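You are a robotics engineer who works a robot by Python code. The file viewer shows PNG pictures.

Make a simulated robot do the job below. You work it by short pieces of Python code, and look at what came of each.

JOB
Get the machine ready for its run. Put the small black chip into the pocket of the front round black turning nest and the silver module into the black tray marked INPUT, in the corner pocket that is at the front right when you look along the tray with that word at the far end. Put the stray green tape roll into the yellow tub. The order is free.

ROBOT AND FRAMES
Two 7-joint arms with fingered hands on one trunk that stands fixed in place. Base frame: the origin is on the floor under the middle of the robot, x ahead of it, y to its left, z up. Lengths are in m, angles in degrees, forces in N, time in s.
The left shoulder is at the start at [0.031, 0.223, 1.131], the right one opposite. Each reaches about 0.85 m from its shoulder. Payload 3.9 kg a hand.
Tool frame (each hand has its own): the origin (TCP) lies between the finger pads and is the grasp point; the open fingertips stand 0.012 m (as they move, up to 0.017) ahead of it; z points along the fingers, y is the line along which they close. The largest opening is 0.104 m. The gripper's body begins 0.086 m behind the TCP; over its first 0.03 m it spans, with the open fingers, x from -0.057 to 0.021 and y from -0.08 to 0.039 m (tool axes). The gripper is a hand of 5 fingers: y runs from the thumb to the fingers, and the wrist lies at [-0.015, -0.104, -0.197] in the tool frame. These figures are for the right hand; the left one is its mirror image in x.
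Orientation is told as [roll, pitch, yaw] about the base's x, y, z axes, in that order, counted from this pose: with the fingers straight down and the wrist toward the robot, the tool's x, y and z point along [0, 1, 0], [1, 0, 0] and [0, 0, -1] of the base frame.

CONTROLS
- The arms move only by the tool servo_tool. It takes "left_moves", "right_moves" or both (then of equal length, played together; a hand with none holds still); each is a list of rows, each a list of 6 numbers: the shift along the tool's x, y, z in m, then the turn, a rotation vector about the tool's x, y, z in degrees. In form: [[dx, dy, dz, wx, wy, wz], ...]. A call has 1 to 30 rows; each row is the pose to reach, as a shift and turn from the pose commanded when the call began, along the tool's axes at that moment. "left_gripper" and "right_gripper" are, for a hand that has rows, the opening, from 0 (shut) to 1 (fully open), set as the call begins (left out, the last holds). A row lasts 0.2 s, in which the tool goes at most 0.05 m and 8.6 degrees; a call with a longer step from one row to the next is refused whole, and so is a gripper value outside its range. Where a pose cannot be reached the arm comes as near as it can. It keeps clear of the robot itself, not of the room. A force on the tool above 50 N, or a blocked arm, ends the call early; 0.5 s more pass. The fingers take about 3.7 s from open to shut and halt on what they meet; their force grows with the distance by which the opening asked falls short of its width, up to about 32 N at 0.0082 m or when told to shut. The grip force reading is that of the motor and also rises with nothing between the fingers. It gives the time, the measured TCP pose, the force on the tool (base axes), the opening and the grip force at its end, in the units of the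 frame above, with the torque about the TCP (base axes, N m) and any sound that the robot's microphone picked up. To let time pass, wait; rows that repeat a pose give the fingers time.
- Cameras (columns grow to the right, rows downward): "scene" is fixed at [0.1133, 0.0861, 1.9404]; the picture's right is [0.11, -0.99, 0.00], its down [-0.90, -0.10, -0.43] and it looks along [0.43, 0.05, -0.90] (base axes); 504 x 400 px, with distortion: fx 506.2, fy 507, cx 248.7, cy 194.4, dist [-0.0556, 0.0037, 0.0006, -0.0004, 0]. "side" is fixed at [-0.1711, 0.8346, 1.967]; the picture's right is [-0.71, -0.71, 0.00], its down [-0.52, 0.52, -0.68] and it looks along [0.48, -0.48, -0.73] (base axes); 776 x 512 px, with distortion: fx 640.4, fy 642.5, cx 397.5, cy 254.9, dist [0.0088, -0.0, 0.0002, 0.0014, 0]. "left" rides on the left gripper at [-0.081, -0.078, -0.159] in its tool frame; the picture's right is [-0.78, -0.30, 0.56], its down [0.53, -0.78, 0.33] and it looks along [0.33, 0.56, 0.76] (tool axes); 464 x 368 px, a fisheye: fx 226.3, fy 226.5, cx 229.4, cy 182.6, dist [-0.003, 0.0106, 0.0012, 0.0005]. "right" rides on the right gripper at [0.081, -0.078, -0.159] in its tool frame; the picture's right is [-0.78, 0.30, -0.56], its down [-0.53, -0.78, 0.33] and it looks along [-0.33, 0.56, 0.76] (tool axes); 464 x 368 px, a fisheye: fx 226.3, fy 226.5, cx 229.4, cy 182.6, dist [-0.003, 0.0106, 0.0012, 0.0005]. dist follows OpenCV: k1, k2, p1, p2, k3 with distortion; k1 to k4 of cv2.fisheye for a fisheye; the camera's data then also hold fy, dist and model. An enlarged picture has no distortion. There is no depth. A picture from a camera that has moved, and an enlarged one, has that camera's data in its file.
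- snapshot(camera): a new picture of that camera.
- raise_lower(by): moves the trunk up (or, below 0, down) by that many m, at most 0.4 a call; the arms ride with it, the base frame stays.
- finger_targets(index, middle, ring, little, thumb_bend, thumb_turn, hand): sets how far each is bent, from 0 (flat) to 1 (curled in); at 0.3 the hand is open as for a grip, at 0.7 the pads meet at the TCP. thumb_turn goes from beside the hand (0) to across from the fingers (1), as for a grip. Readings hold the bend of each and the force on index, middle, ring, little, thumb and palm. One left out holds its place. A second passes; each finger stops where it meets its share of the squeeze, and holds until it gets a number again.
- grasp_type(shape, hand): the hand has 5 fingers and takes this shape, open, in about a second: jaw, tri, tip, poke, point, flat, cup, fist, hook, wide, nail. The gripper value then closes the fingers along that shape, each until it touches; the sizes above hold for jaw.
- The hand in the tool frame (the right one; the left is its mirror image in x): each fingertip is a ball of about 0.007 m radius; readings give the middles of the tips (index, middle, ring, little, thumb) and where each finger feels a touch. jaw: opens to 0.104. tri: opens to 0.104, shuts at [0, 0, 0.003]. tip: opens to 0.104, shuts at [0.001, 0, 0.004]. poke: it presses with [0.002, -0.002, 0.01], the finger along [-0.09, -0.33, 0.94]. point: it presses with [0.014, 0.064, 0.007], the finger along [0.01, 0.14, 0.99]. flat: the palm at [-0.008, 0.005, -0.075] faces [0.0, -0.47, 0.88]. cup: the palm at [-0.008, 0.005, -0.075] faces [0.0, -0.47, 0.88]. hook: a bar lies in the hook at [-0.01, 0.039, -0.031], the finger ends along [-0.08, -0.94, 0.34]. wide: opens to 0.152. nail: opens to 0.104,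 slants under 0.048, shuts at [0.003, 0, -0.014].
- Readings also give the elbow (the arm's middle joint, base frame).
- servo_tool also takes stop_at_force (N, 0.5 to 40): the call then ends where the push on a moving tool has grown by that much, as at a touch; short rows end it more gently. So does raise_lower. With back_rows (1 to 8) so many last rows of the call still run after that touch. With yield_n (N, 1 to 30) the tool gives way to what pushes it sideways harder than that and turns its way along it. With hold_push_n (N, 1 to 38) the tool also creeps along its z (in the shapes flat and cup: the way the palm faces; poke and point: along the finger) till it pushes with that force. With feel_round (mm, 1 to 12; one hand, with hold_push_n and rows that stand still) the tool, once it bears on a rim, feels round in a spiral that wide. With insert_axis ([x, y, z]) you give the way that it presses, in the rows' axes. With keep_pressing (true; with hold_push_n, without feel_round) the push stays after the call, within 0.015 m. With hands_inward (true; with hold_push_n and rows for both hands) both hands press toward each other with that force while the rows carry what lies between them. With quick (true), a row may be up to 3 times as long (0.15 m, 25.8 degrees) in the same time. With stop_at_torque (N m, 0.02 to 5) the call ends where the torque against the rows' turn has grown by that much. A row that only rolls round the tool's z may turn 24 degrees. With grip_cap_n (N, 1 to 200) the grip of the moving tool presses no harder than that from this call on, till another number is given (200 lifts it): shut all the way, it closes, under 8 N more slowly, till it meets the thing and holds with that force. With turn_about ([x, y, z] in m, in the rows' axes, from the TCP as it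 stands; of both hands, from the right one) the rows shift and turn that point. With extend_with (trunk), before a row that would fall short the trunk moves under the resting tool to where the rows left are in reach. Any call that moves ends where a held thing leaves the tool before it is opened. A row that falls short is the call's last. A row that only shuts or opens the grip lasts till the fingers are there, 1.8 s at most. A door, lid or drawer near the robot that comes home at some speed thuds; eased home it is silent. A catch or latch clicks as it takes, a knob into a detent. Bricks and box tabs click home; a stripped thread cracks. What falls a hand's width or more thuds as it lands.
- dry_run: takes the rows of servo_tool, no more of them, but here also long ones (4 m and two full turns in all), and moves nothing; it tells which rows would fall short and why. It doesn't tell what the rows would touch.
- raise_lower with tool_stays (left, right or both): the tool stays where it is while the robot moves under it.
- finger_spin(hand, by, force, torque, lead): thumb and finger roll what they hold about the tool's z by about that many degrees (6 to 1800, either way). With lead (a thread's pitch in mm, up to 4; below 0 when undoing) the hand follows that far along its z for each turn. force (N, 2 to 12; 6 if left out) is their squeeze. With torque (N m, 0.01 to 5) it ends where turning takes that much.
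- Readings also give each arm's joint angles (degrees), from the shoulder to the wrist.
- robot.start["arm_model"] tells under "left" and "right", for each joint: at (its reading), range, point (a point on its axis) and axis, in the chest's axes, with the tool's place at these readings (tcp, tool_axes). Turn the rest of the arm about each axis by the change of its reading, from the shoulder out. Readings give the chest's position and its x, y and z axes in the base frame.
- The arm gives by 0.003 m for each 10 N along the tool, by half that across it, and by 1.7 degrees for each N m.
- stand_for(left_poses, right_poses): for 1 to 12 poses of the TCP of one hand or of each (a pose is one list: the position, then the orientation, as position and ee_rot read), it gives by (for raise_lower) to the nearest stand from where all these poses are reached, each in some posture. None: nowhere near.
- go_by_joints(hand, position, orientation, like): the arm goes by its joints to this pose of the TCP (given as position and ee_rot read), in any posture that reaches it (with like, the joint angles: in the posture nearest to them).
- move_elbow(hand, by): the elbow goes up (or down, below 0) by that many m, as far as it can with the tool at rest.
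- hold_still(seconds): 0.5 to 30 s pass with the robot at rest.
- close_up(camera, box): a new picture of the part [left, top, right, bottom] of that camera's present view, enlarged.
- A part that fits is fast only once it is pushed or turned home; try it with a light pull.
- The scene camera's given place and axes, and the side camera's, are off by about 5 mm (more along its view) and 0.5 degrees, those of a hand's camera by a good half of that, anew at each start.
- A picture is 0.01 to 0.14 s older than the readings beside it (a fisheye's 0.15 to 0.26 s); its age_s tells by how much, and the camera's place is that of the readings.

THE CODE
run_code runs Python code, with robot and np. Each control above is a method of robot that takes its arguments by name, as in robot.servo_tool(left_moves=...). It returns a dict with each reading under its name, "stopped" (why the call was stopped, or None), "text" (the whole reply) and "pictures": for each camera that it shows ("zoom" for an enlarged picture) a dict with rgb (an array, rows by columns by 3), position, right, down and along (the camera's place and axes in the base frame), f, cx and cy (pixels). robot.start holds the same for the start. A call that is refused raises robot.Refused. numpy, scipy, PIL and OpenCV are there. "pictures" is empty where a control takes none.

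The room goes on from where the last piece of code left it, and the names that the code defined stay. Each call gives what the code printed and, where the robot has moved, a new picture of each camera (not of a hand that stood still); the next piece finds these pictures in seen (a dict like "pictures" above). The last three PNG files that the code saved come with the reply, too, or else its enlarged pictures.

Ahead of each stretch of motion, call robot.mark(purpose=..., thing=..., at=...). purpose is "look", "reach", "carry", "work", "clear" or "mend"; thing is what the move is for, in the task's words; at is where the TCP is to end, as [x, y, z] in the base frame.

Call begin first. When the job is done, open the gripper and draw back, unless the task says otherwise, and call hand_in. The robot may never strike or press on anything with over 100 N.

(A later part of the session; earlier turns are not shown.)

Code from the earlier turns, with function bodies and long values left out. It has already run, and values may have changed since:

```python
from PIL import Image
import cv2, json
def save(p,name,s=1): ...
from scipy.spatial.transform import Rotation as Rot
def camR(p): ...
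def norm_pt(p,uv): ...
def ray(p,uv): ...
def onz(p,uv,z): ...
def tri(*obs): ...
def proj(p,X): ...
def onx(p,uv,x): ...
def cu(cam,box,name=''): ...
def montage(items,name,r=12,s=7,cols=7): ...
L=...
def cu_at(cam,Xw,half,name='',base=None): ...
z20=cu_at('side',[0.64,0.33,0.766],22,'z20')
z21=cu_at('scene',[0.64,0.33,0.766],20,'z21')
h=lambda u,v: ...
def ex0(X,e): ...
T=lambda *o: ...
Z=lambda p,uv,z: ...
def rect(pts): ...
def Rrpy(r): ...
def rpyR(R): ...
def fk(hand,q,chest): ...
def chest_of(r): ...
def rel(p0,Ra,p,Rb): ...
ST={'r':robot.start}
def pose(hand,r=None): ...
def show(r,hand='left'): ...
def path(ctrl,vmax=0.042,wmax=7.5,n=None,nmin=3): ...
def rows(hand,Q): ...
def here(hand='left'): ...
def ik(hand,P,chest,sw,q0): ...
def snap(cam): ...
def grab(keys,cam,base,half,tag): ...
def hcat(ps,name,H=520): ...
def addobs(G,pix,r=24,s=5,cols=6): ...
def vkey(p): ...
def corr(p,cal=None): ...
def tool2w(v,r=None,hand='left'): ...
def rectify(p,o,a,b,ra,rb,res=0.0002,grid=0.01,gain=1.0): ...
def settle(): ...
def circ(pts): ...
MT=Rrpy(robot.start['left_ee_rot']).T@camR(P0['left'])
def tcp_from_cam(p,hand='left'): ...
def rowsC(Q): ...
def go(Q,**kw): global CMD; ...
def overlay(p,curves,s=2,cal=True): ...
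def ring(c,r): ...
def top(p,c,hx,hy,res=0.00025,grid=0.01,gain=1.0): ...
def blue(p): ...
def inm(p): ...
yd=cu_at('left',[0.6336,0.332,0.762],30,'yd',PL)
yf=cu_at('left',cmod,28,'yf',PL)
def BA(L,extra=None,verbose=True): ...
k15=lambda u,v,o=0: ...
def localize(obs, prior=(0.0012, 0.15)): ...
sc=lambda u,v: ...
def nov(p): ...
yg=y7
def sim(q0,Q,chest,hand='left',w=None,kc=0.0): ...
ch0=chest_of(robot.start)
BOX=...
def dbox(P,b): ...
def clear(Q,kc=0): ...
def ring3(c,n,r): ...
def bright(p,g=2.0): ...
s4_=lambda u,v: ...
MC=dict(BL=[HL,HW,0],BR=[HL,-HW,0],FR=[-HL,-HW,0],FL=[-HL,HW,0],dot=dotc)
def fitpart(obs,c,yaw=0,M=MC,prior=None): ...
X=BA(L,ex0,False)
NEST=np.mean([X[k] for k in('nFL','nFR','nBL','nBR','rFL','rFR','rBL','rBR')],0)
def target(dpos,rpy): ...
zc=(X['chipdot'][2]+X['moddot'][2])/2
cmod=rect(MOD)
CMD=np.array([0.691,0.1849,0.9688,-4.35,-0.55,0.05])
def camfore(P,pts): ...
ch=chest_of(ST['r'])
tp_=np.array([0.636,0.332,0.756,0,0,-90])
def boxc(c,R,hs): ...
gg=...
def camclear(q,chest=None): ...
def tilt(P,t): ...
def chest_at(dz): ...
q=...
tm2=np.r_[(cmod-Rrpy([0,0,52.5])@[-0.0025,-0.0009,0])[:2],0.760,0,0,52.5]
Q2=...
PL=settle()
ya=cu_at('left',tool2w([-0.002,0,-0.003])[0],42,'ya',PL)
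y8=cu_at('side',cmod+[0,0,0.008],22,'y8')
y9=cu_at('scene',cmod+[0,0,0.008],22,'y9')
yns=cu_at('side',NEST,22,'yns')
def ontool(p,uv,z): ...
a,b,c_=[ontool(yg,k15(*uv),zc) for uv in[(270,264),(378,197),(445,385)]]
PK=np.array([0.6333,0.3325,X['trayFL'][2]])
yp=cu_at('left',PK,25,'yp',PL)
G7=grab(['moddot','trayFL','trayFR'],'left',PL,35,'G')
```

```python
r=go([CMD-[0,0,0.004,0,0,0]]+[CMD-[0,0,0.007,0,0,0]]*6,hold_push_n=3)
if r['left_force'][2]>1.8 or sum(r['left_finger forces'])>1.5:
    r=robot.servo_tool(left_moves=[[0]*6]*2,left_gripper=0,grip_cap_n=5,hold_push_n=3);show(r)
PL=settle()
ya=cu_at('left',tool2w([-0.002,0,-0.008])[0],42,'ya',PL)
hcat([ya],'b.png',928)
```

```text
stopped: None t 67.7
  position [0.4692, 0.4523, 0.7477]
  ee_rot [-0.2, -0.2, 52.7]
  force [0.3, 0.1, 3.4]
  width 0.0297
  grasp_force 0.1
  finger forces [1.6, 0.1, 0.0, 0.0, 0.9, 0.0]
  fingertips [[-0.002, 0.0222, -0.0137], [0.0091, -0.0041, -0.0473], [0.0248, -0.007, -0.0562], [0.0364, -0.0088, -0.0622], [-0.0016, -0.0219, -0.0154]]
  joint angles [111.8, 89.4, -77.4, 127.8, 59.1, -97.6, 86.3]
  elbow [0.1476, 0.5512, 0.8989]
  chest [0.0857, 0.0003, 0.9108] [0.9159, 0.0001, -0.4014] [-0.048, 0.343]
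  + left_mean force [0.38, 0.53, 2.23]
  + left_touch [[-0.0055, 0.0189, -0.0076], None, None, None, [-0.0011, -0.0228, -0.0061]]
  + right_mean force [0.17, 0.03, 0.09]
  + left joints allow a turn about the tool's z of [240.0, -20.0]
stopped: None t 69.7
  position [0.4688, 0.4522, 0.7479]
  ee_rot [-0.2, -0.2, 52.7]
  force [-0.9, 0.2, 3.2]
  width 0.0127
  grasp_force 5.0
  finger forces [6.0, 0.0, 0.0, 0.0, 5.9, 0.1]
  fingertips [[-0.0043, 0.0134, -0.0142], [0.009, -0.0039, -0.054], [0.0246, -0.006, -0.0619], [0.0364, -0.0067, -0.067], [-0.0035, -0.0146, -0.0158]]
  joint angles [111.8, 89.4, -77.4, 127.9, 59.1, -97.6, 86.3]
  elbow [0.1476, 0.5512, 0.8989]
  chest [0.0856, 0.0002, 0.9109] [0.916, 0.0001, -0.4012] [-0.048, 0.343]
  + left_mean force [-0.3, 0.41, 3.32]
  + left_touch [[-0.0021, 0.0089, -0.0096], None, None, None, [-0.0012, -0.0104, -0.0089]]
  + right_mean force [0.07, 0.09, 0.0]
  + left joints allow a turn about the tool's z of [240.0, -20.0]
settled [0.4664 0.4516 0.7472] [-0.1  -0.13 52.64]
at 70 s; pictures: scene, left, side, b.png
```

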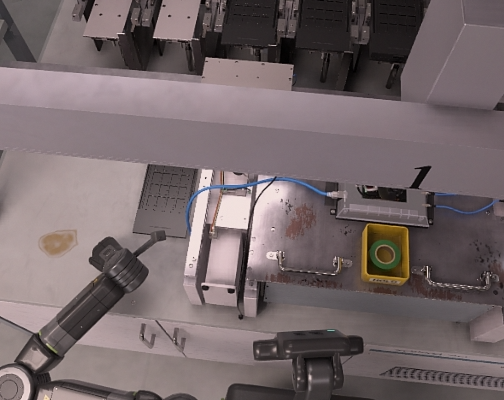

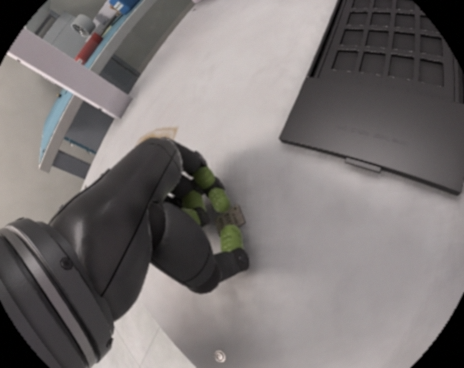

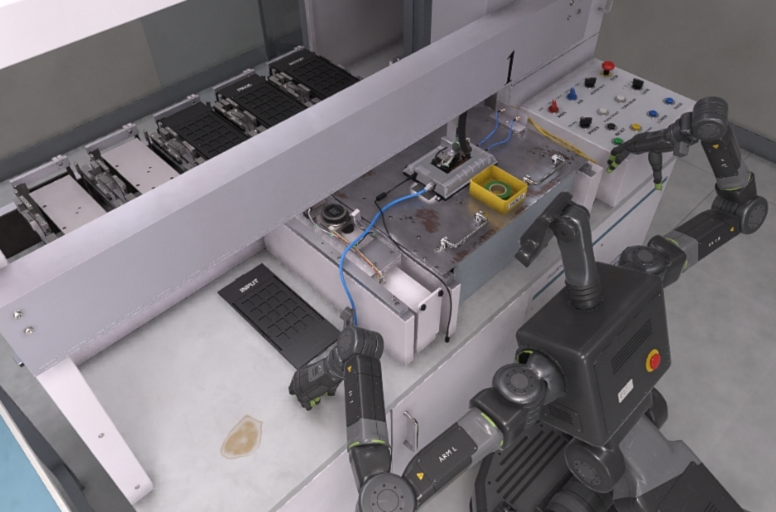

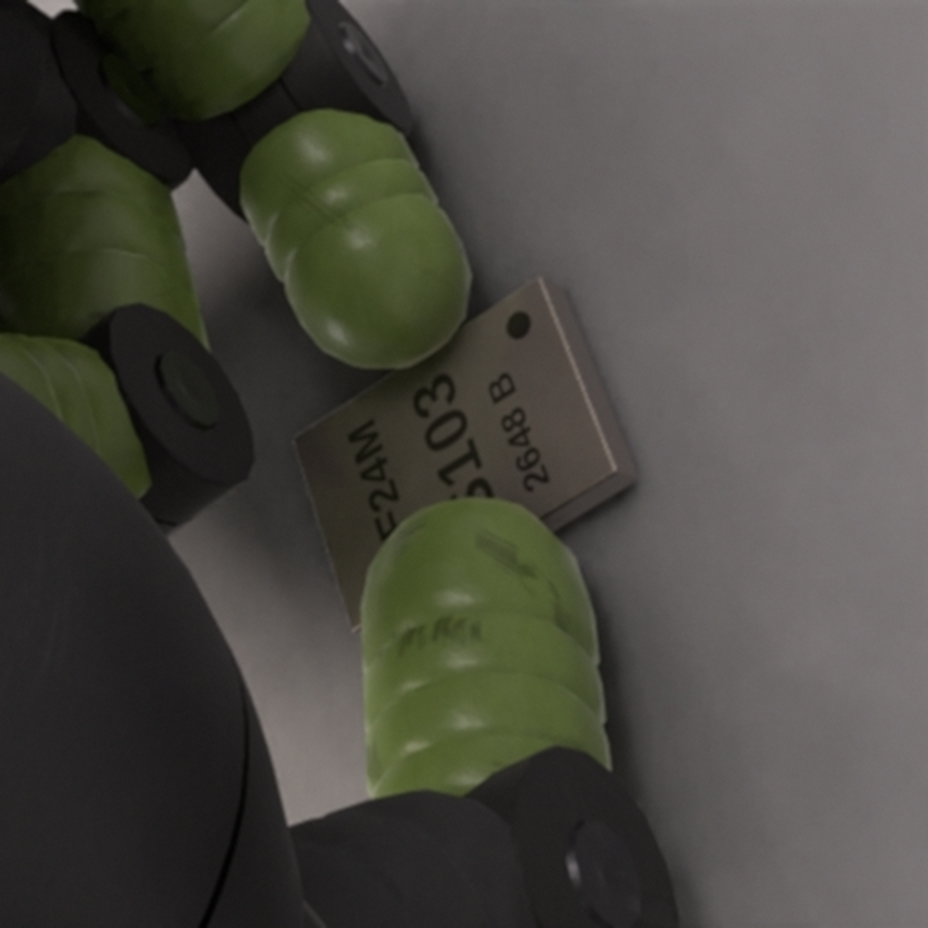

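```python
ym0=ya
CMD=np.array([0.4678,0.4522,0.7465,-0.12,-0.12,52.6])
lift=[CMD+[0,0,0.008*i,0,0,0] for i in(1,2,3)]
mid=np.array([0.628,0.345,0.785,0,0,-60])
Q=np.r_[lift,path([lift[-1],lift[-1]+[0.003,0,0.02,0,0,-5],[0.54,0.44,0.80,0,0,0],[0.61,0.38,0.795,0,0,-45],mid],wmax=8.0)]
out=sim(ST['r']['left_joint angles'],Q,ch)
for P,(q,pts) in zip(Q,out):
    cam=P[:3]+Rrpy(P[3:])@[-0.081,-0.078,-0.159]
    print(np.round(P,3),np.round(q).astype(int),np.round(pts[3],2),camclear(q),round(min(dbox(cam,b) for b in BOX.values()),3))
print(robot.dry_run(left_moves=rowsC(Q))['text'].split('\n')[0])
tp_=np.array([PK[0]+0.003,PK[1]-0.0007,0.765,0,0,-90])
for sw in(15,30,40):
    q,e,pts=ik('left',mid,ch,sw,out[-1][0]);print(sw,np.round(q),pts[3],e)
    Qf=path([mid,tp_+[0,0,0.015,0,0,3],tp_])
    for q,pts in sim(q,Qf,ch)[2:]: print('   ',np.round(q),np.round(pts[3],3),camclear(q))
```

```text
[ 0.468  0.452  0.755 -0.12  -0.12  52.6  ] [112  90 -77 128  60 -98  85] [0.15 0.55 0.9 ] 0.0649 0.065
[ 0.468  0.452  0.763 -0.12  -0.12  52.6  ] [113  89 -76 127  61 -99  85] [0.15 0.55 0.9 ] 0.0642 0.065
[ 0.468  0.452  0.771 -0.12  -0.12  52.6  ] [ 114   89  -75  127   62 -100   84] [0.15 0.55 0.9 ] 0.0635 0.065
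[ 0.47   0.452  0.776 -0.118 -0.118 50.639] [ 115   89  -75  126   62 -100   81] [0.15 0.55 0.9 ] 0.0636 0.065
[ 0.476  0.451  0.783 -0.11  -0.11  45.283] [115  90 -74 125  64 -97  76] [0.15 0.55 0.9 ] 0.0644 0.066
[ 0.486  0.449  0.788 -0.095 -0.095 37.965] [116  90 -73 124  65 -92  68] [0.15 0.55 0.9 ] 0.0651 0.068
[ 0.496  0.446  0.792 -0.08  -0.08  30.39 ] [116  90 -73 122  68 -88  60] [0.15 0.55 0.9 ] 0.0652 0.07
[ 0.507  0.442  0.794 -0.066 -0.066 22.814] [116  89 -73 119  70 -83  51] [0.15 0.55 0.9 ] 0.0645 0.073
[ 0.518  0.438  0.795 -0.052 -0.052 15.239] [116  89 -73 116  73 -79  43] [0.15 0.55 0.9 ] 0.0632 0.076
[ 0.53   0.433  0.796 -0.04  -0.04   7.663] [116  88 -73 113  77 -76  34] [0.16 0.55 0.9 ] 0.0613 0.08
[ 0.541  0.428  0.796 -0.029 -0.029  0.088] [116  86 -73 110  81 -73  25] [0.17 0.55 0.9 ] 0.0586 0.082
[ 0.552  0.421  0.797 -0.021 -0.021 -7.488] [115  84 -73 106  86 -71  16] [0.18 0.54 0.9 ] 0.0553 0.085
[  0.564   0.414   0.797  -0.014  -0.014 -15.063] [115  82 -73 102  90 -70   6] [0.19 0.54 0.9 ] 0.0514 0.087
[  0.575   0.406   0.796  -0.009  -0.009 -22.639] [115  79 -73  98  95 -70  -3] [0.21 0.54 0.9 ] 0.0471 0.088
[  0.587   0.396   0.795  -0.005  -0.005 -30.214] [114  76 -73  94  99 -71 -12] [0.22 0.53 0.9 ] 0.0425 0.089
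[  0.598   0.386   0.794  -0.002  -0.002 -37.79 ] [114  72 -73  89 103 -72 -21] [0.24 0.53 0.9 ] 0.0377 0.089
[  0.609   0.374   0.792  -0.001  -0.001 -45.365] [113  69 -72  85 106 -75 -29] [0.26 0.52 0.9 ] 0.0323 0.089
[  0.619   0.361   0.789  -0.     -0.    -52.683] [113  65 -72  80 109 -77 -37] [0.28 0.51 0.9 ] 0.0272 0.087
[  0.626   0.349   0.786  -0.     -0.    -58.039] [113  62 -72  77 110 -79 -42] [0.3 0.5 0.9] 0.0237 0.086
[  0.628   0.345   0.785   0.      0.    -60.   ] [113  61 -72  76 111 -80 -44] [0.3 0.5 0.9] 0.0226 0.085
every row is in reach
15 [ 146.   58. -125.   76.  137.  -64.  -55.] [0.2894 0.4897 0.9865] 4.1102617339826635e-13
    [ 141.   54. -121.   68.  142.  -72.  -68.] [0.312 0.476 0.982] 0.0177
    [ 139.   52. -120.   65.  143.  -77.  -75.] [0.325 0.467 0.979] 0.011
    [ 137.   49. -119.   61.  145.  -81.  -81.] [0.337 0.458 0.976] 0.0053
    [ 135.   48. -118.   58.  145.  -84.  -85.] [0.346 0.451 0.972] 0.0011
    [ 134.   47. -118.   57.  145.  -84.  -87.] [0.349 0.449 0.97 ] -0.0001
30 [ 157.   52. -146.   76.  153.  -59.  -64.] [0.2906 0.4706 1.0287] 3.0036532647601746e-13
    [ 151.   49. -141.   68.  156.  -68.  -76.] [0.313 0.459 1.018] 0.0227
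    [ 148.   47. -139.   65.  157.  -73.  -82.] [0.326 0.452 1.013] 0.0169
    [ 145.   45. -137.   61.  158.  -77.  -87.] [0.338 0.444 1.007] 0.0106
    [ 143.   44. -136.   58.  158.  -80.  -91.] [0.347 0.437 1.002] 0.0061
    [ 142.   43. -136.   57.  158.  -81.  -93.] [0.35  0.435 0.999] 0.0048
40 [ 158.   51. -147.   76.  154.  -59.  -65.] [0.2912 0.4686 1.0316] 0.21454990149271316
    [ 151.   49. -142.   68.  157.  -68.  -76.] [0.314 0.458 1.021] 0.0231
    [ 148.   47. -140.   65.  158.  -72.  -82.] [0.326 0.45  1.015] 0.0172
    [ 145.   45. -138.   61.  159.  -77.  -88.] [0.338 0.442 1.009] 0.0109
    [ 143.   44. -137.   58.  159.  -80.  -92.] [0.347 0.436 1.004] 0.0063
    [ 142.   43. -137.   57.  159.  -81.  -93.] [0.351 0.434 1.001] 0.005
at 70 s; pictures: scene, side
```

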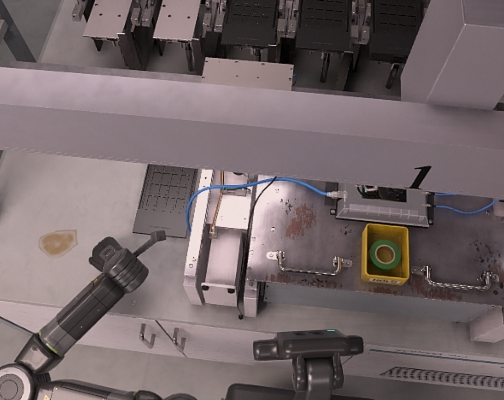

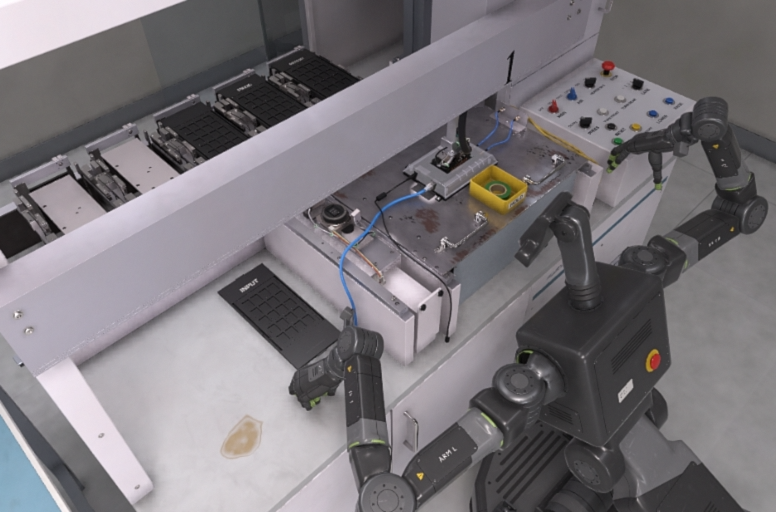

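```python
robot.mark(purpose='carry',thing='silver module',at=[0.636,0.332,0.755])
r=go(Q)
PL=settle()
ya=cu_at('left',tool2w([-0.002,0,-0.008])[0],42,'ya',PL)
y9=cu_at('scene',tool2w([-0.002,0,-0.008])[0],22,'y9');y8=cu_at('side',tool2w([-0.02,-0.04,-0.08])[0],55,'y8')
hcat([ya],'b.png',928);hcat([y8,y9],'a.png',None)
```

```text
stopped: None t 74.2
  position [0.628, 0.3445, 0.7857]
  ee_rot [0.0, -0.3, -59.9]
  force [0.2, 0.2, 0.1]
  width 0.0119
  grasp_force 5.3
  finger forces [5.0, 0.0, 0.0, 0.0, 5.1, 0.0]
  fingertips [[-0.0043, 0.012, -0.0141], [0.009, -0.003, -0.0564], [0.0252, -0.0055, -0.0643], [0.0374, -0.0063, -0.0695], [-0.0016, -0.015, -0.0138]]
  joint angles [111.6, 60.3, -69.5, 76.2, 110.1, -80.5, -43.2]
  elbow [0.3008, 0.4994, 0.8928]
  chest [0.0895, 0.0, 0.9082] [0.9143, 0.0001, -0.4049] [-0.048, 0.343]
  + left_touch [[0.0013, 0.0062, -0.0078], None, None, None, [0.0023, -0.0096, -0.0077]]
  + left joints allow a turn about the tool's z of [60.0, -210.0]
settled [0.6285 0.3441 0.7854] [  0.09  -0.27 -60.12]
at 74 s; pictures: scene, left, side, b.png, a.png
```

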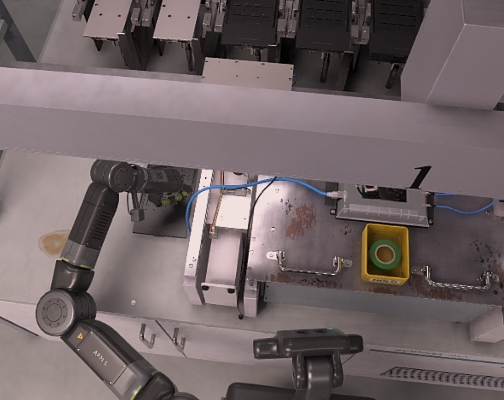

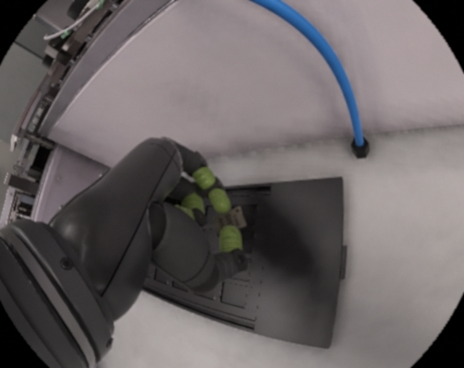

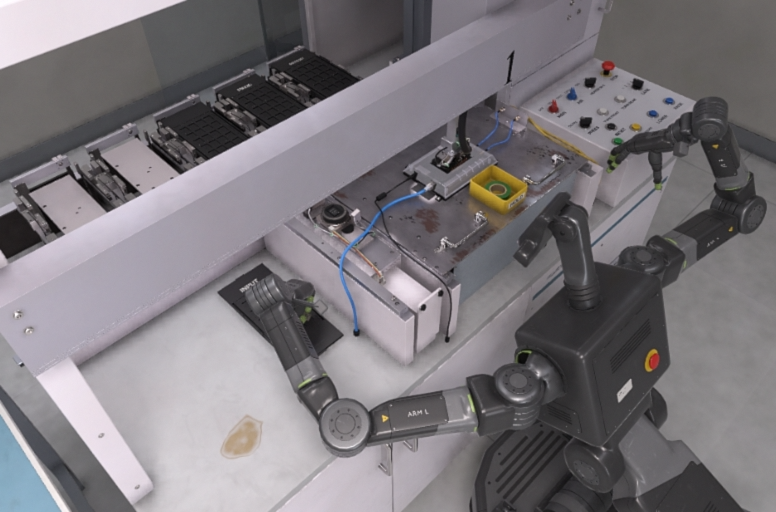

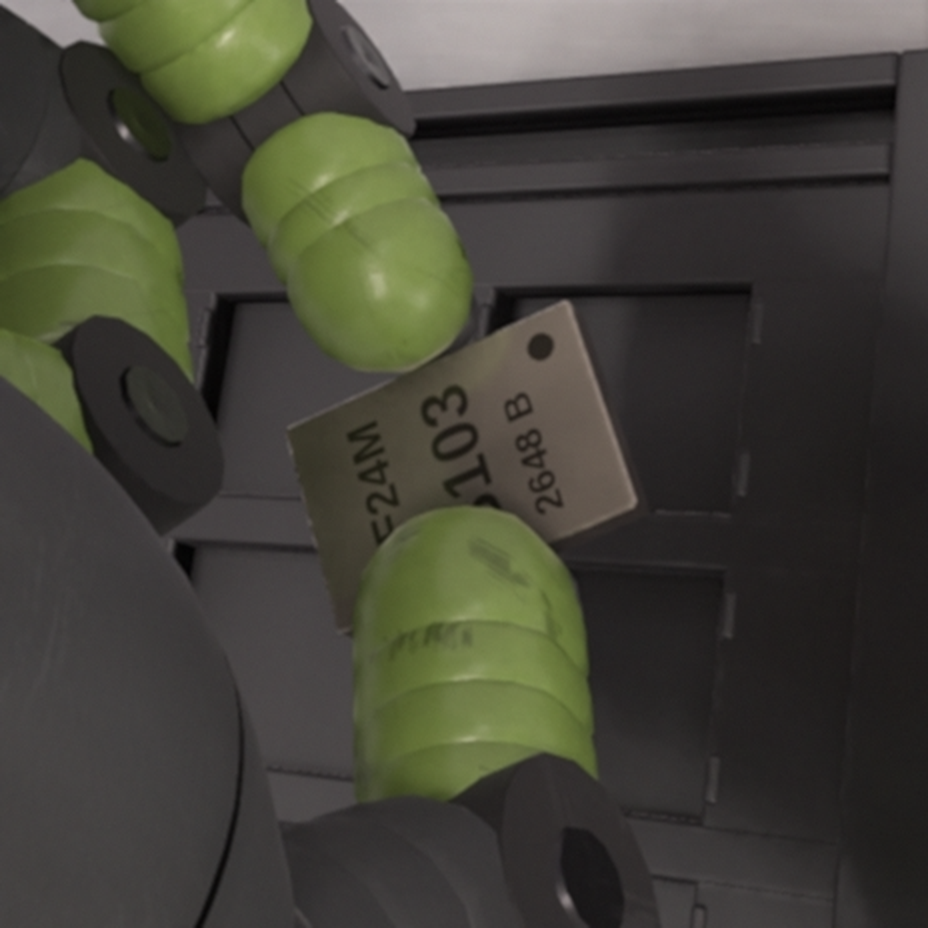

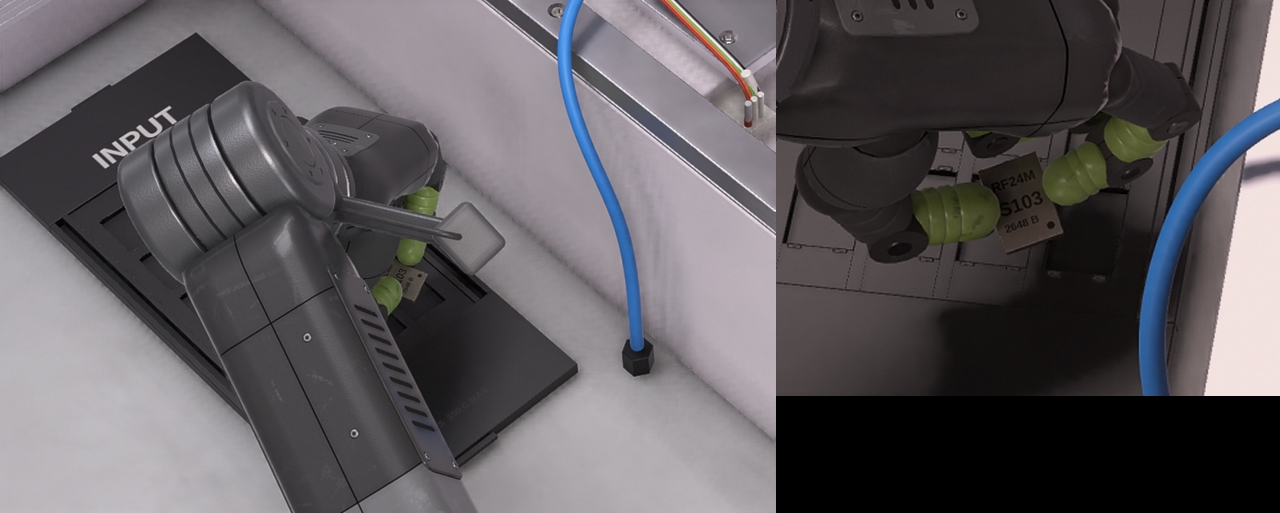

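```python
y8=cu_at('side',tool2w([-0.002,0,-0.004])[0],22,'y8')
def crop(p,c,half,s,g=1.6):
    u,v=np.round(proj(corr(p),c)[0]).astype(int);o=(u-half,v-half)
    im=cv2.resize(bright(p,g)[o[1]:o[1]+2*half,o[0]:o[0]+2*half],None,fx=s,fy=s,interpolation=cv2.INTER_CUBIC)
    return im,(lambda a,b:(o[0]+(a+0.5)/s-0.5,o[1]+(b+0.5)/s-0.5))
i1,f1=crop(y8,tool2w([-0.002,0,0.0])[0],150,3);i2,f2=crop(y9,tool2w([-0.002,0,0.0])[0],110,4)
hcat([i1],'a.png',None);hcat([i2],'b.png',None)
G8=grab(['trayFL','trayFR'],'left',PL,35,'H');montage(G8,'c.png',r=24,s=5,cols=6)
```

```text
at 74 s; pictures: a.png, b.png, c.png
```

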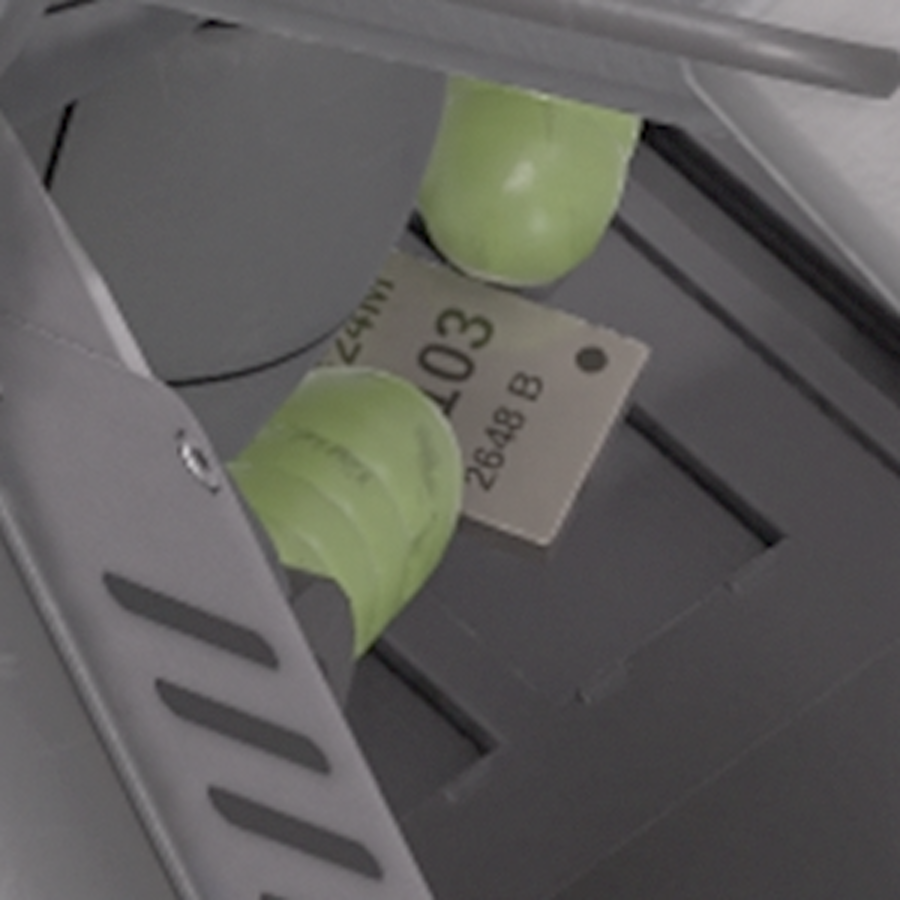

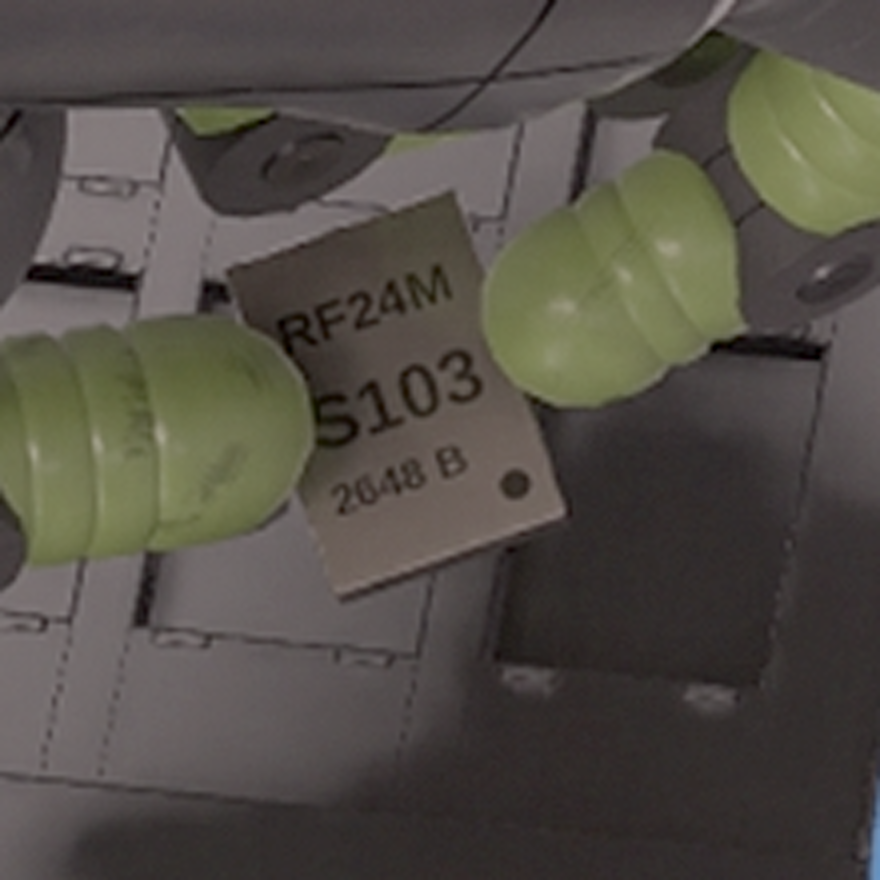

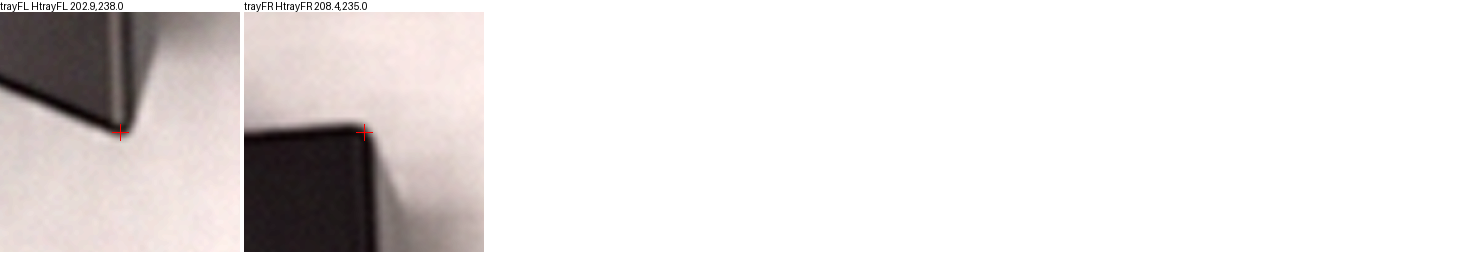

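```python
addobs(G8,[(124,133),(366,128)])
L['pFR']=[(ya,h(752,284)),(y8,f1(790,538)),(y9,f2(764,688)),(z20,(502,295.5)),(z21,(282,283.5))]
L['pBR']=[(ya,h(495,288)),(y9,f2(828,345)),(z20,(416,219.5)),(z21,(298,188))]
L['pFL']=[(ya,h(733,517)),(y9,f2(488,661)),(z21,(202,275.7))]
L['qFR']=[(ya,h(728,568)),(y8,f1(501,745)),(y9,f2(417,655)),(z20,(405.5,365))]
L['qFL']=[(ya,h(703,824)),(y9,f2(135,626))]
ex1=lambda X,e: ex0(X,e)+[(X['pFR'][2]-X[k][2])/0.0001 for k in('pBR','pFL','qFR','qFL')]
X=BA(L,ex1,['pFR','pBR','pFL','qFR','qFL','trayFL','trayFR','moddot'])
zc=(X['chipdot'][2]+X['moddot'][2])/2
MOD=np.array([Z(yf,k15(*uv,696),zc) for uv in[(943,206),(1120,218),(1085,469),(904,445)]]);cm=rect(MOD)
dm=Rot.from_euler('z',-142.5,degrees=True).apply(X['moddot']-cm);dm[2]=0;print(dm)
MM=dict(MC);MM['dot']=dm
c,e=fitpart([(ya,h(286,429),'BR'),(ya,h(569,299),'FR'),(ya,h(638,507),'FL'),(ya,h(338,633),'BL'),(ya,h(541,347),'dot'),
 (y8,f1(651,348),'FR'),(y8,f1(547,545),'FL'),(y8,f1(591,359),'dot'),
 (y9,f2(226,268),'BL'),(y9,f2(453,190),'BR'),(y9,f2(566,510),'FR'),(y9,f2(336,594),'FL'),(y9,f2(514,485),'dot')],tool2w([0,0,-0.01])[0],30,MM)
p,ee=pose('left');Rt=Rrpy(ee);Rm=Rot.from_euler('xyz',e,degrees=True).as_matrix()
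print('in tool',Rt.T@(c-p));Rtm=Rt.T@Rm;print('hand rpy for a level module',rpyR(Rtm.T))
```

```text
scene [-0.9  0.6  0. ] [ 0.45 -0.34  0.13] sd [2.4 1.7 2.7] [0.08 0.12 0.09]
side [ 1.8 -1.7 -4.2] [ 0.13 -0.15 -0.07] sd [2.2 2.2 2.3] [0.08 0.09 0.08]
left [-0.5  0.4  4.5] [-0.27 -0.2   0.06] sd [1.3 1.  1.8] [0.08 0.07 0.08]
right [ 0.1 -1.7  1.5] [-0.1  -0.09 -0.12] sd [1.4 1.3 2. ] [0.11 0.11 0.1 ]
  view left [0.2655 0.2878 1.4272] [-0.4   0.29 -0.11] [ 0.04 -0.02  0.02]
  view left [0.2888 0.5806 0.9291] [-0.19 -0.06 -0.67] [ 0.03 -0.01  0.02]
  view left [0.2919 0.5008 0.9292] [-0.73 -1.37 -0.1 ] [-0.02 -0.02  0.  ]
  view left [0.2935 0.49   1.0135] [0.68 0.48 0.1 ] [-0.03 -0.02 -0.03]
  view left [0.3814 0.432  1.1907] [-0.77 -0.03  1.07] [-0.03 -0.09 -0.02]
  view left [0.3815 0.432  1.1907] [-0.85 -0.2   1.3 ] [-0.01 -0.01  0.03]
  view left [0.3853 0.4355 0.9911] [ 0.93  0.59 -0.29] [-0.03  0.05 -0.01]
  view left [0.3854 0.4355 0.9911] [ 0.79  0.42 -0.51] [-0.02  0.08  0.05]
  view left [0.5188 0.3719 0.9439] [-0.03  0.09  0.14] [-0.02  0.03  0.01]
  view left [0.6089 0.1048 1.1436] [ 0.53 -0.37 -0.4 ] [ 0.04 -0.02 -0.07]
  view right [ 0.1786 -0.3346  1.3382] [-0.24 -0.09 -0.36] [ 0.04 -0.05 -0.01]
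  view right [0.2901 0.1206 1.3529] [ 0.25 -0.17  0.44] [-0.06  0.03 -0.01]
rms 0.6017620018777948
 outlier trayFL z16 [ 1.406 -2.225]
 outlier rBL z22 [1.3586 2.9039]
 outlier pFL y9 [ 2.5527 -0.2716]
moddot [0.4799 0.4496 0.7598] [0.9 0.9 2.2]
trayFL [0.5427 0.4373 0.7637] [0.9 0.9 2.2]
trayFR [0.5428 0.302  0.7637] [0.9 0.9 2.2]
pFR [0.6207 0.3218 0.7618] [1.  0.9 2.3]
pBR [0.6481 0.322  0.7619] [1.  0.9 2.3]
pFL [0.6206 0.3423 0.7618] [1.  0.9 2.3]
qFR [0.6207 0.3469 0.7618] [1.  0.9 2.3]
qFL [0.6206 0.3674 0.7618] [1.  0.9 2.3]
 c [0.469  0.4507 0.7599] a 0.0166 -127.4 b 0.0246 142.5
[-0.0093 -0.0057  0.    ]
part [0.6257 0.3448 0.7958] rpy [ -3.3 -10.5  27.1] sd [0.09 0.04 0.14 0.56 0.43 0.19] res [-0.1 -1.  -0.3  0.2 -0.  -1.5  1.  -0.9  0.5  0.1 -1.2 -0.4 -0.5  0.1 -1.   0.9 -0.8  0.2 -0.2 -0.4 -0.7  0.5 -0.7 -0.1 -0.3 -0.3]
in tool [-0.002  -0.0019 -0.0104]
hand rpy for a level module [-10.1968   3.5371 -87.1884]
at 74 s; pictures: none, as the robot has not moved
```

```python
mt=Rt.T@(c-p)
PK=np.array([(X['pBR'][0]+X['pFR'][0])/2,(X['pFL'][1]+X['pFR'][1])/2+0.0001,X['pFR'][2]]);print(PK)
r=robot.move_elbow(hand='left',by=0.135);show(r)
PL=settle()
rp=[0,0,-86.9]
hv=np.r_[PK+[-0.0006,0,0.0105]-Rrpy(rp)@mt,rp];print(hv)
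Qf=path([CMD,hv+[0,0,0.014,0,0,2],hv],wmax=7)
for q,pts in sim(r['left_joint angles'],Qf,chest_of(r)): print('   ',np.round(q),np.round(pts[3],3),camclear(q))
print(robot.dry_run(left_moves=rowsC(Qf))['text'].split('\n')[0])
```

```text
[0.6344 0.3322 0.7618]
stopped: None t 76.5
  position [0.6292, 0.3453, 0.7839]
  ee_rot [-0.1, -0.1, -59.9]
  force [0.2, 0.0, -1.0]
  width 0.0119
  grasp_force 5.3
  finger forces [4.4, 0.1, 0.1, 0.0, 4.4, 0.0]
  fingertips [[-0.003, 0.012, -0.0125], [0.009, -0.003, -0.0564], [0.0252, -0.0055, -0.0643], [0.0374, -0.0063, -0.0695], [-0.0022, -0.0157, -0.0153]]
  joint angles [157.6, 51.2, -146.2, 75.9, 153.7, -58.7, -63.8]
  elbow [0.2888, 0.4744, 1.0296]
  chest [0.0893, 0.0, 0.9086] [0.9146, 0.0001, -0.4043] [-0.048, 0.343]
  + left_touch [[0.001, 0.0084, -0.008], None, None, None, [0.001, -0.01, -0.0065]]
settled [0.6299 0.3455 0.7853] [  0.01  -0.22 -59.99]
[  0.6359   0.3304   0.762    0.       0.     -86.9   ]
    [ 157.   51. -146.   75.  154.  -60.  -66.] [0.294 0.469 1.027] 0.0322
    [ 154.   50. -143.   72.  155.  -64.  -71.] [0.304 0.465 1.023] 0.0277
    [ 151.   49. -141.   68.  157.  -69.  -77.] [0.317 0.458 1.017] 0.0221
    [ 147.   47. -139.   64.  158.  -73.  -84.] [0.331 0.449 1.01 ] 0.0158
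    [ 145.   45. -137.   61.  158.  -77.  -88.] [0.341 0.443 1.004] 0.0111
    [ 143.   45. -137.   60.  158.  -78.  -90.] [0.345 0.441 1.001] 0.0098
every row is in reach
at 77 s; pictures: scene, side
```

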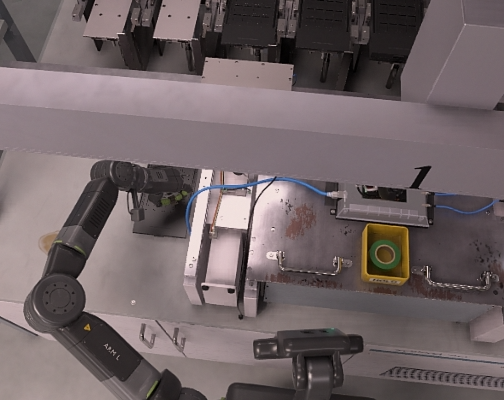

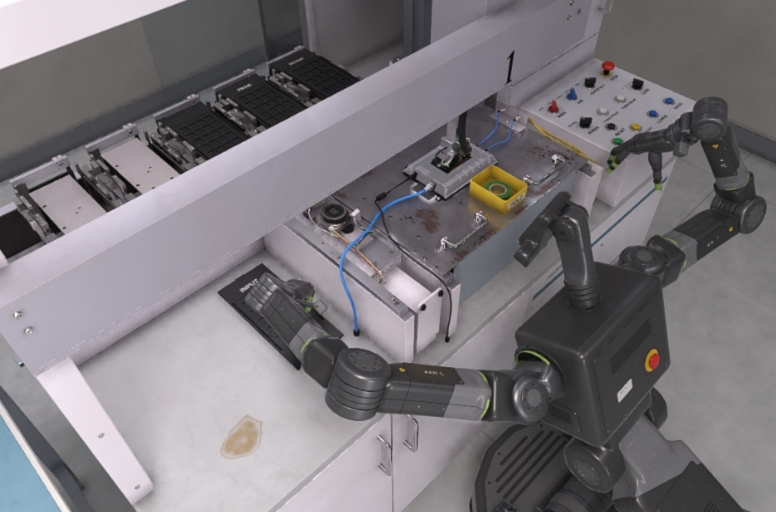

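```python
CMD=np.array([0.629,0.345,0.785,0,-0.15,-60.0])
Qf=path([CMD,hv+[0,0,0.014,0,0,2],hv],wmax=6)
r=go(Qf);print(camclear(r['left_joint angles']))
PL=settle()
def looks():
    global ya,y8,y9,f1,f2
    ya=cu_at('left',tool2w([-0.005,-0.005,-0.006])[0],42,'ya',PL)
    y9=cu_at('scene',PK,20,'y9');y8=cu_at('side',PK,22,'y8')
    i1,f1=crop(y8,PK+[0,0,0.004],150,3);i2,f2=crop(y9,PK+[0,0,0.004],110,4)
    hcat([bright(ya,1.6)],'a.png',928);hcat([i2],'b.png',None);hcat([i1],'c.png',450)
looks()
```

```text
stopped: None t 78.3
  position [0.6344, 0.3305, 0.7615]
  ee_rot [-0.3, -0.1, -86.9]
  force [0.4, 0.4, -0.2]
  width 0.0119
  grasp_force 5.1
  finger forces [4.5, 0.0, 0.1, 0.0, 4.4, 0.0]
  fingertips [[-0.003, 0.012, -0.0125], [0.009, -0.003, -0.0564], [0.0252, -0.0055, -0.0643], [0.0374, -0.0063, -0.0695], [-0.0022, -0.0157, -0.0153]]
  joint angles [135.7, 48.6, -118.8, 60.3, 145.2, -81.3, -83.1]
  elbow [0.3429, 0.4581, 0.971]
  chest [0.0897, -0.0002, 0.9084] [0.9144, 0.0001, -0.4048] [-0.048, 0.343]
  + left_touch [[0.001, 0.0067, -0.0083], None, None, None, [0.0008, -0.0094, -0.0071]]
  + left joints allow a turn about the tool's z of [40.0, -240.0]
0.0044
settled [0.6349 0.3294 0.7618] [ -0.23  -0.04 -86.95]
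at 78 s; pictures: scene, left, side, a.png, b.png, c.png
```

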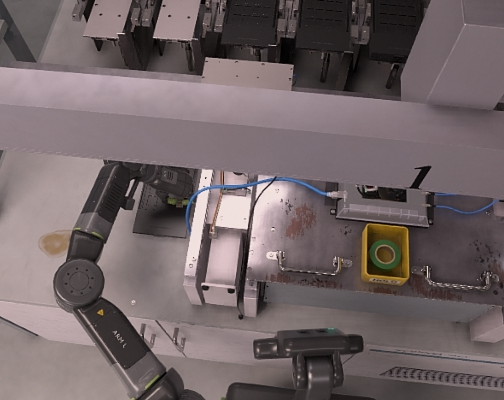

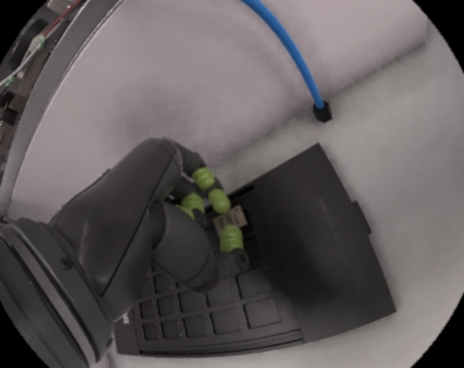

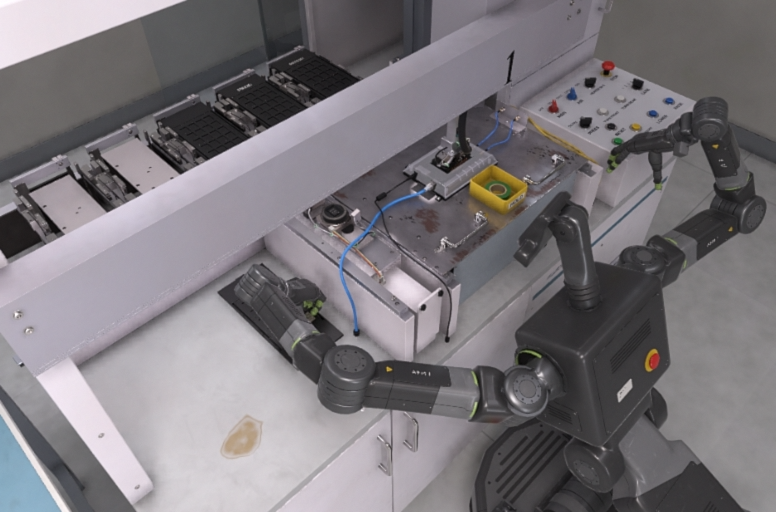

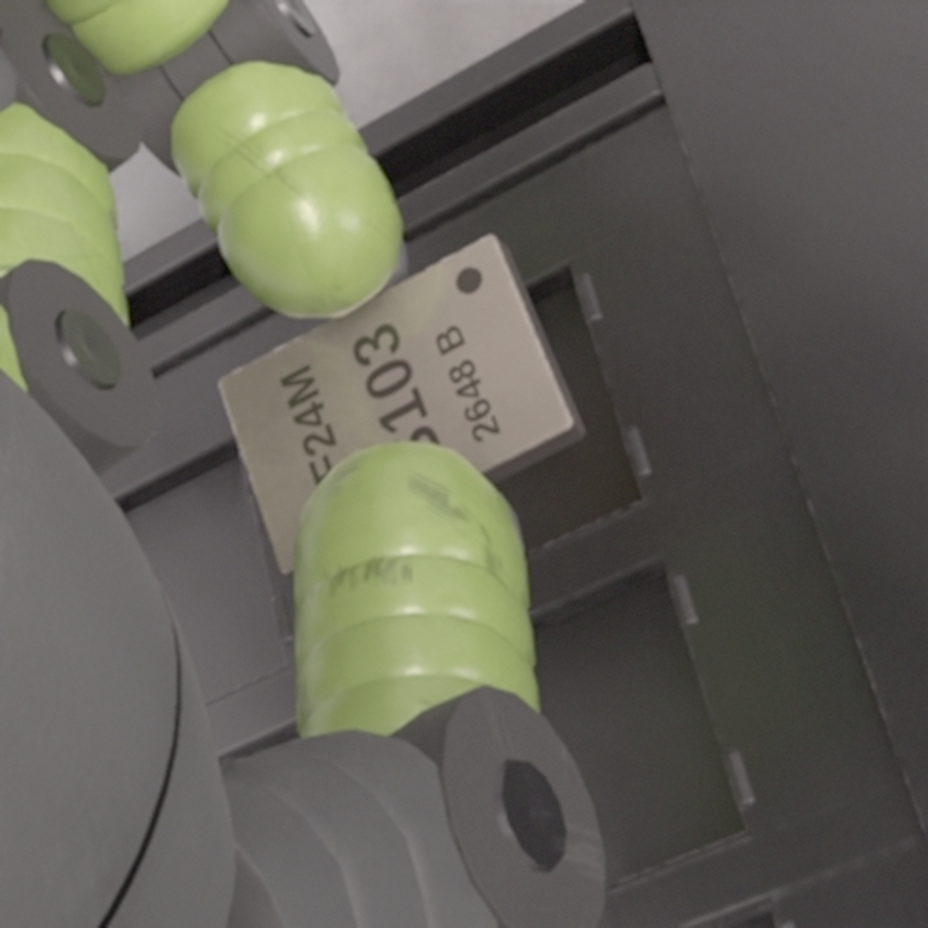

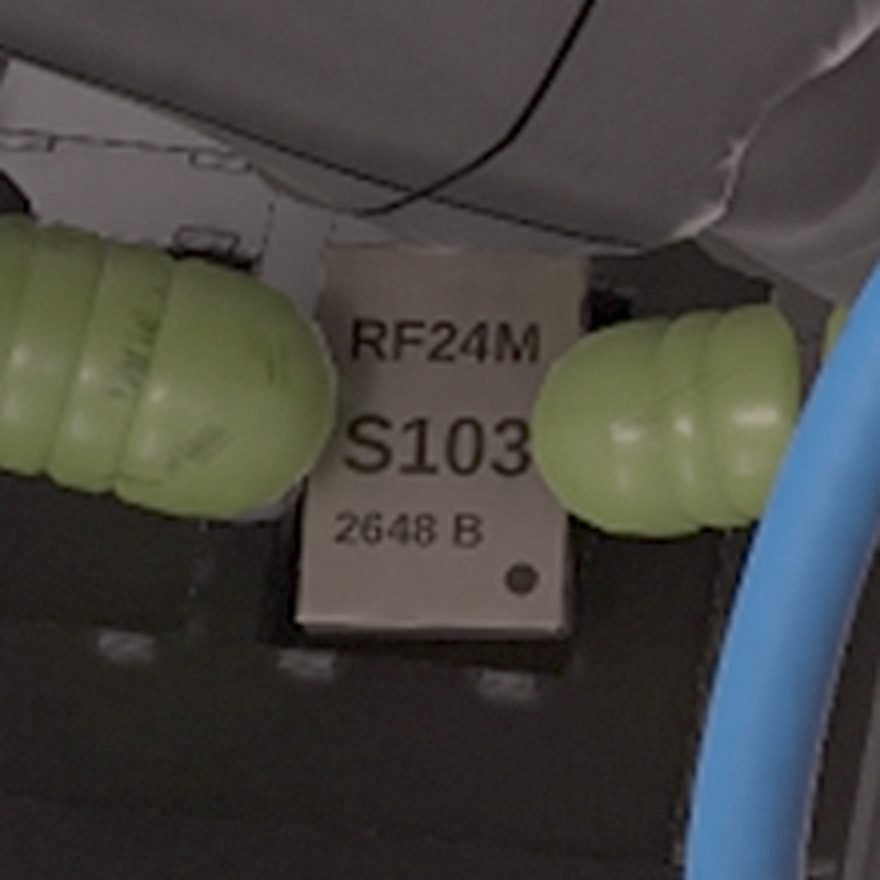

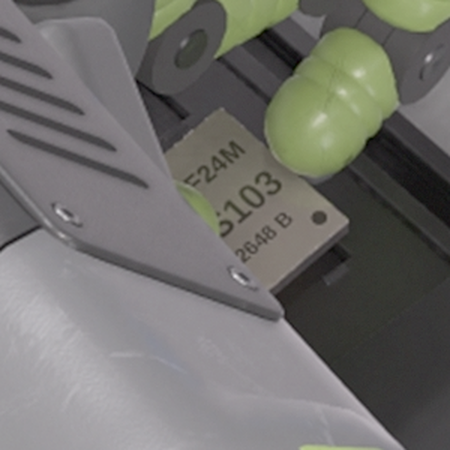

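```python
localize([(ya,h(571,264),X['pFR']),(ya,h(642,500),X['pFL']),(ya,h(665,558),X['qFR']),(ya,h(748,834),X['qFL'])])
g1=lambda a,b:f1(2*a,2*b)
c,e=fitpart([(ya,h(218,381),'BR'),(ya,h(494,233),'FR'),(ya,h(575,424),'FL'),(ya,h(282,574),'BL'),(ya,h(469,281),'dot'),
 (y8,g1(349,223),'FR'),(y8,g1(221,108),'BR'),(y8,g1(319.5,218),'dot'),
 (y9,f2(325,245),'BL'),(y9,f2(586,255),'BR'),(y9,f2(562,631),'FR'),(y9,f2(297,624),'FL'),(y9,f2(521,578),'dot')],PK+[0,0,0.01],0,MM)
def report(c,e):
    R=Rot.from_euler('xyz',e,degrees=True);print('centre',np.round((c-PK)*1000,2))
    for k in('FL','FR','BL','BR'): print(k,'top',np.round((c+R.apply(MM[k])-PK)*1000,1),'bottom',np.round((c+R.apply(np.array(MM[k])-[0,0,0.003])-PK)*1000,1))
report(c,e)
```

```text
view corr [-0.46 -0.48 -1.67] [-0.07 -0.29 -0.45] res [-3.3  0.3  1.7  0.4 -2.1 -0.2  3.3 -0.5]
part [0.6326 0.3308 0.773 ] rpy [  1.4 -11.6   5. ] sd [0.07 0.05 0.12 0.54 0.4  0.17] res [ 6.  -1.7  4.9  1.1  2.1 -1.2  3.1 -3.2  5.3  0.4 -1.9 -5.2 -2.7 -4.4 -2.5 -3.7 -0.4 -3.1 -0.5 -3.8  0.1 -4.1  0.9 -4.1  0.7 -3. ]
centre [-1.77 -1.41 11.14]
FL top [-14.6   5.9   8.8] bottom [-14.    6.    5.9]
FR top [-13.1 -10.8   8.4] bottom [-12.5 -10.7   5.5]
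BL top [ 9.6  8.  13.8] bottom [10.2  8.1 10.9]
BR top [11.1 -8.7 13.4] bottom [11.7 -8.6 10.5]
at 78 s; pictures: none, as the robot has not moved
```

```python
r=robot.hold_still(seconds=0.5);show(r)
PL=settle();looks()
G9=grab(['trayFL','trayFR'],'left',PL,35,'I');montage(G9,'d.png',r=24,s=5,cols=2)
hcat([np.array(Image.open('c.png')),np.array(Image.open('d.png'))],'c.png',None)
import os;os.remove('d.png')
```

```text
stopped: None t 78.8
  position [0.6345, 0.3305, 0.7618]
  ee_rot [-0.2, 0.0, -86.8]
  force [0.0, 0.2, -0.6]
  width 0.0119
  grasp_force 4.4
  finger forces [4.4, 0.1, 0.1, 0.0, 4.4, 0.0]
  fingertips [[-0.003, 0.012, -0.0125], [0.009, -0.003, -0.0564], [0.0252, -0.0055, -0.0643], [0.0374, -0.0063, -0.0695], [-0.0022, -0.0157, -0.0153]]
  joint angles [135.7, 48.6, -118.8, 60.3, 145.2, -81.2, -83.0]
  elbow [0.3405, 0.4572, 0.9718]
  chest [0.0896, -0.0002, 0.9085] [0.9145, 0.0001, -0.4046] [-0.048, 0.343]
  + left_mean force [-0.41, 0.03, 0.11]
  + left_touch [[0.001, 0.0075, -0.0088], None, None, None, [0.0011, -0.0096, -0.0067]]
  + right_mean force [-0.11, 0.19, 0.01]
settled [0.635  0.3293 0.7621] [ -0.24  -0.01 -86.85]
at 79 s; pictures: scene, side, a.png, b.png, c.png
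```

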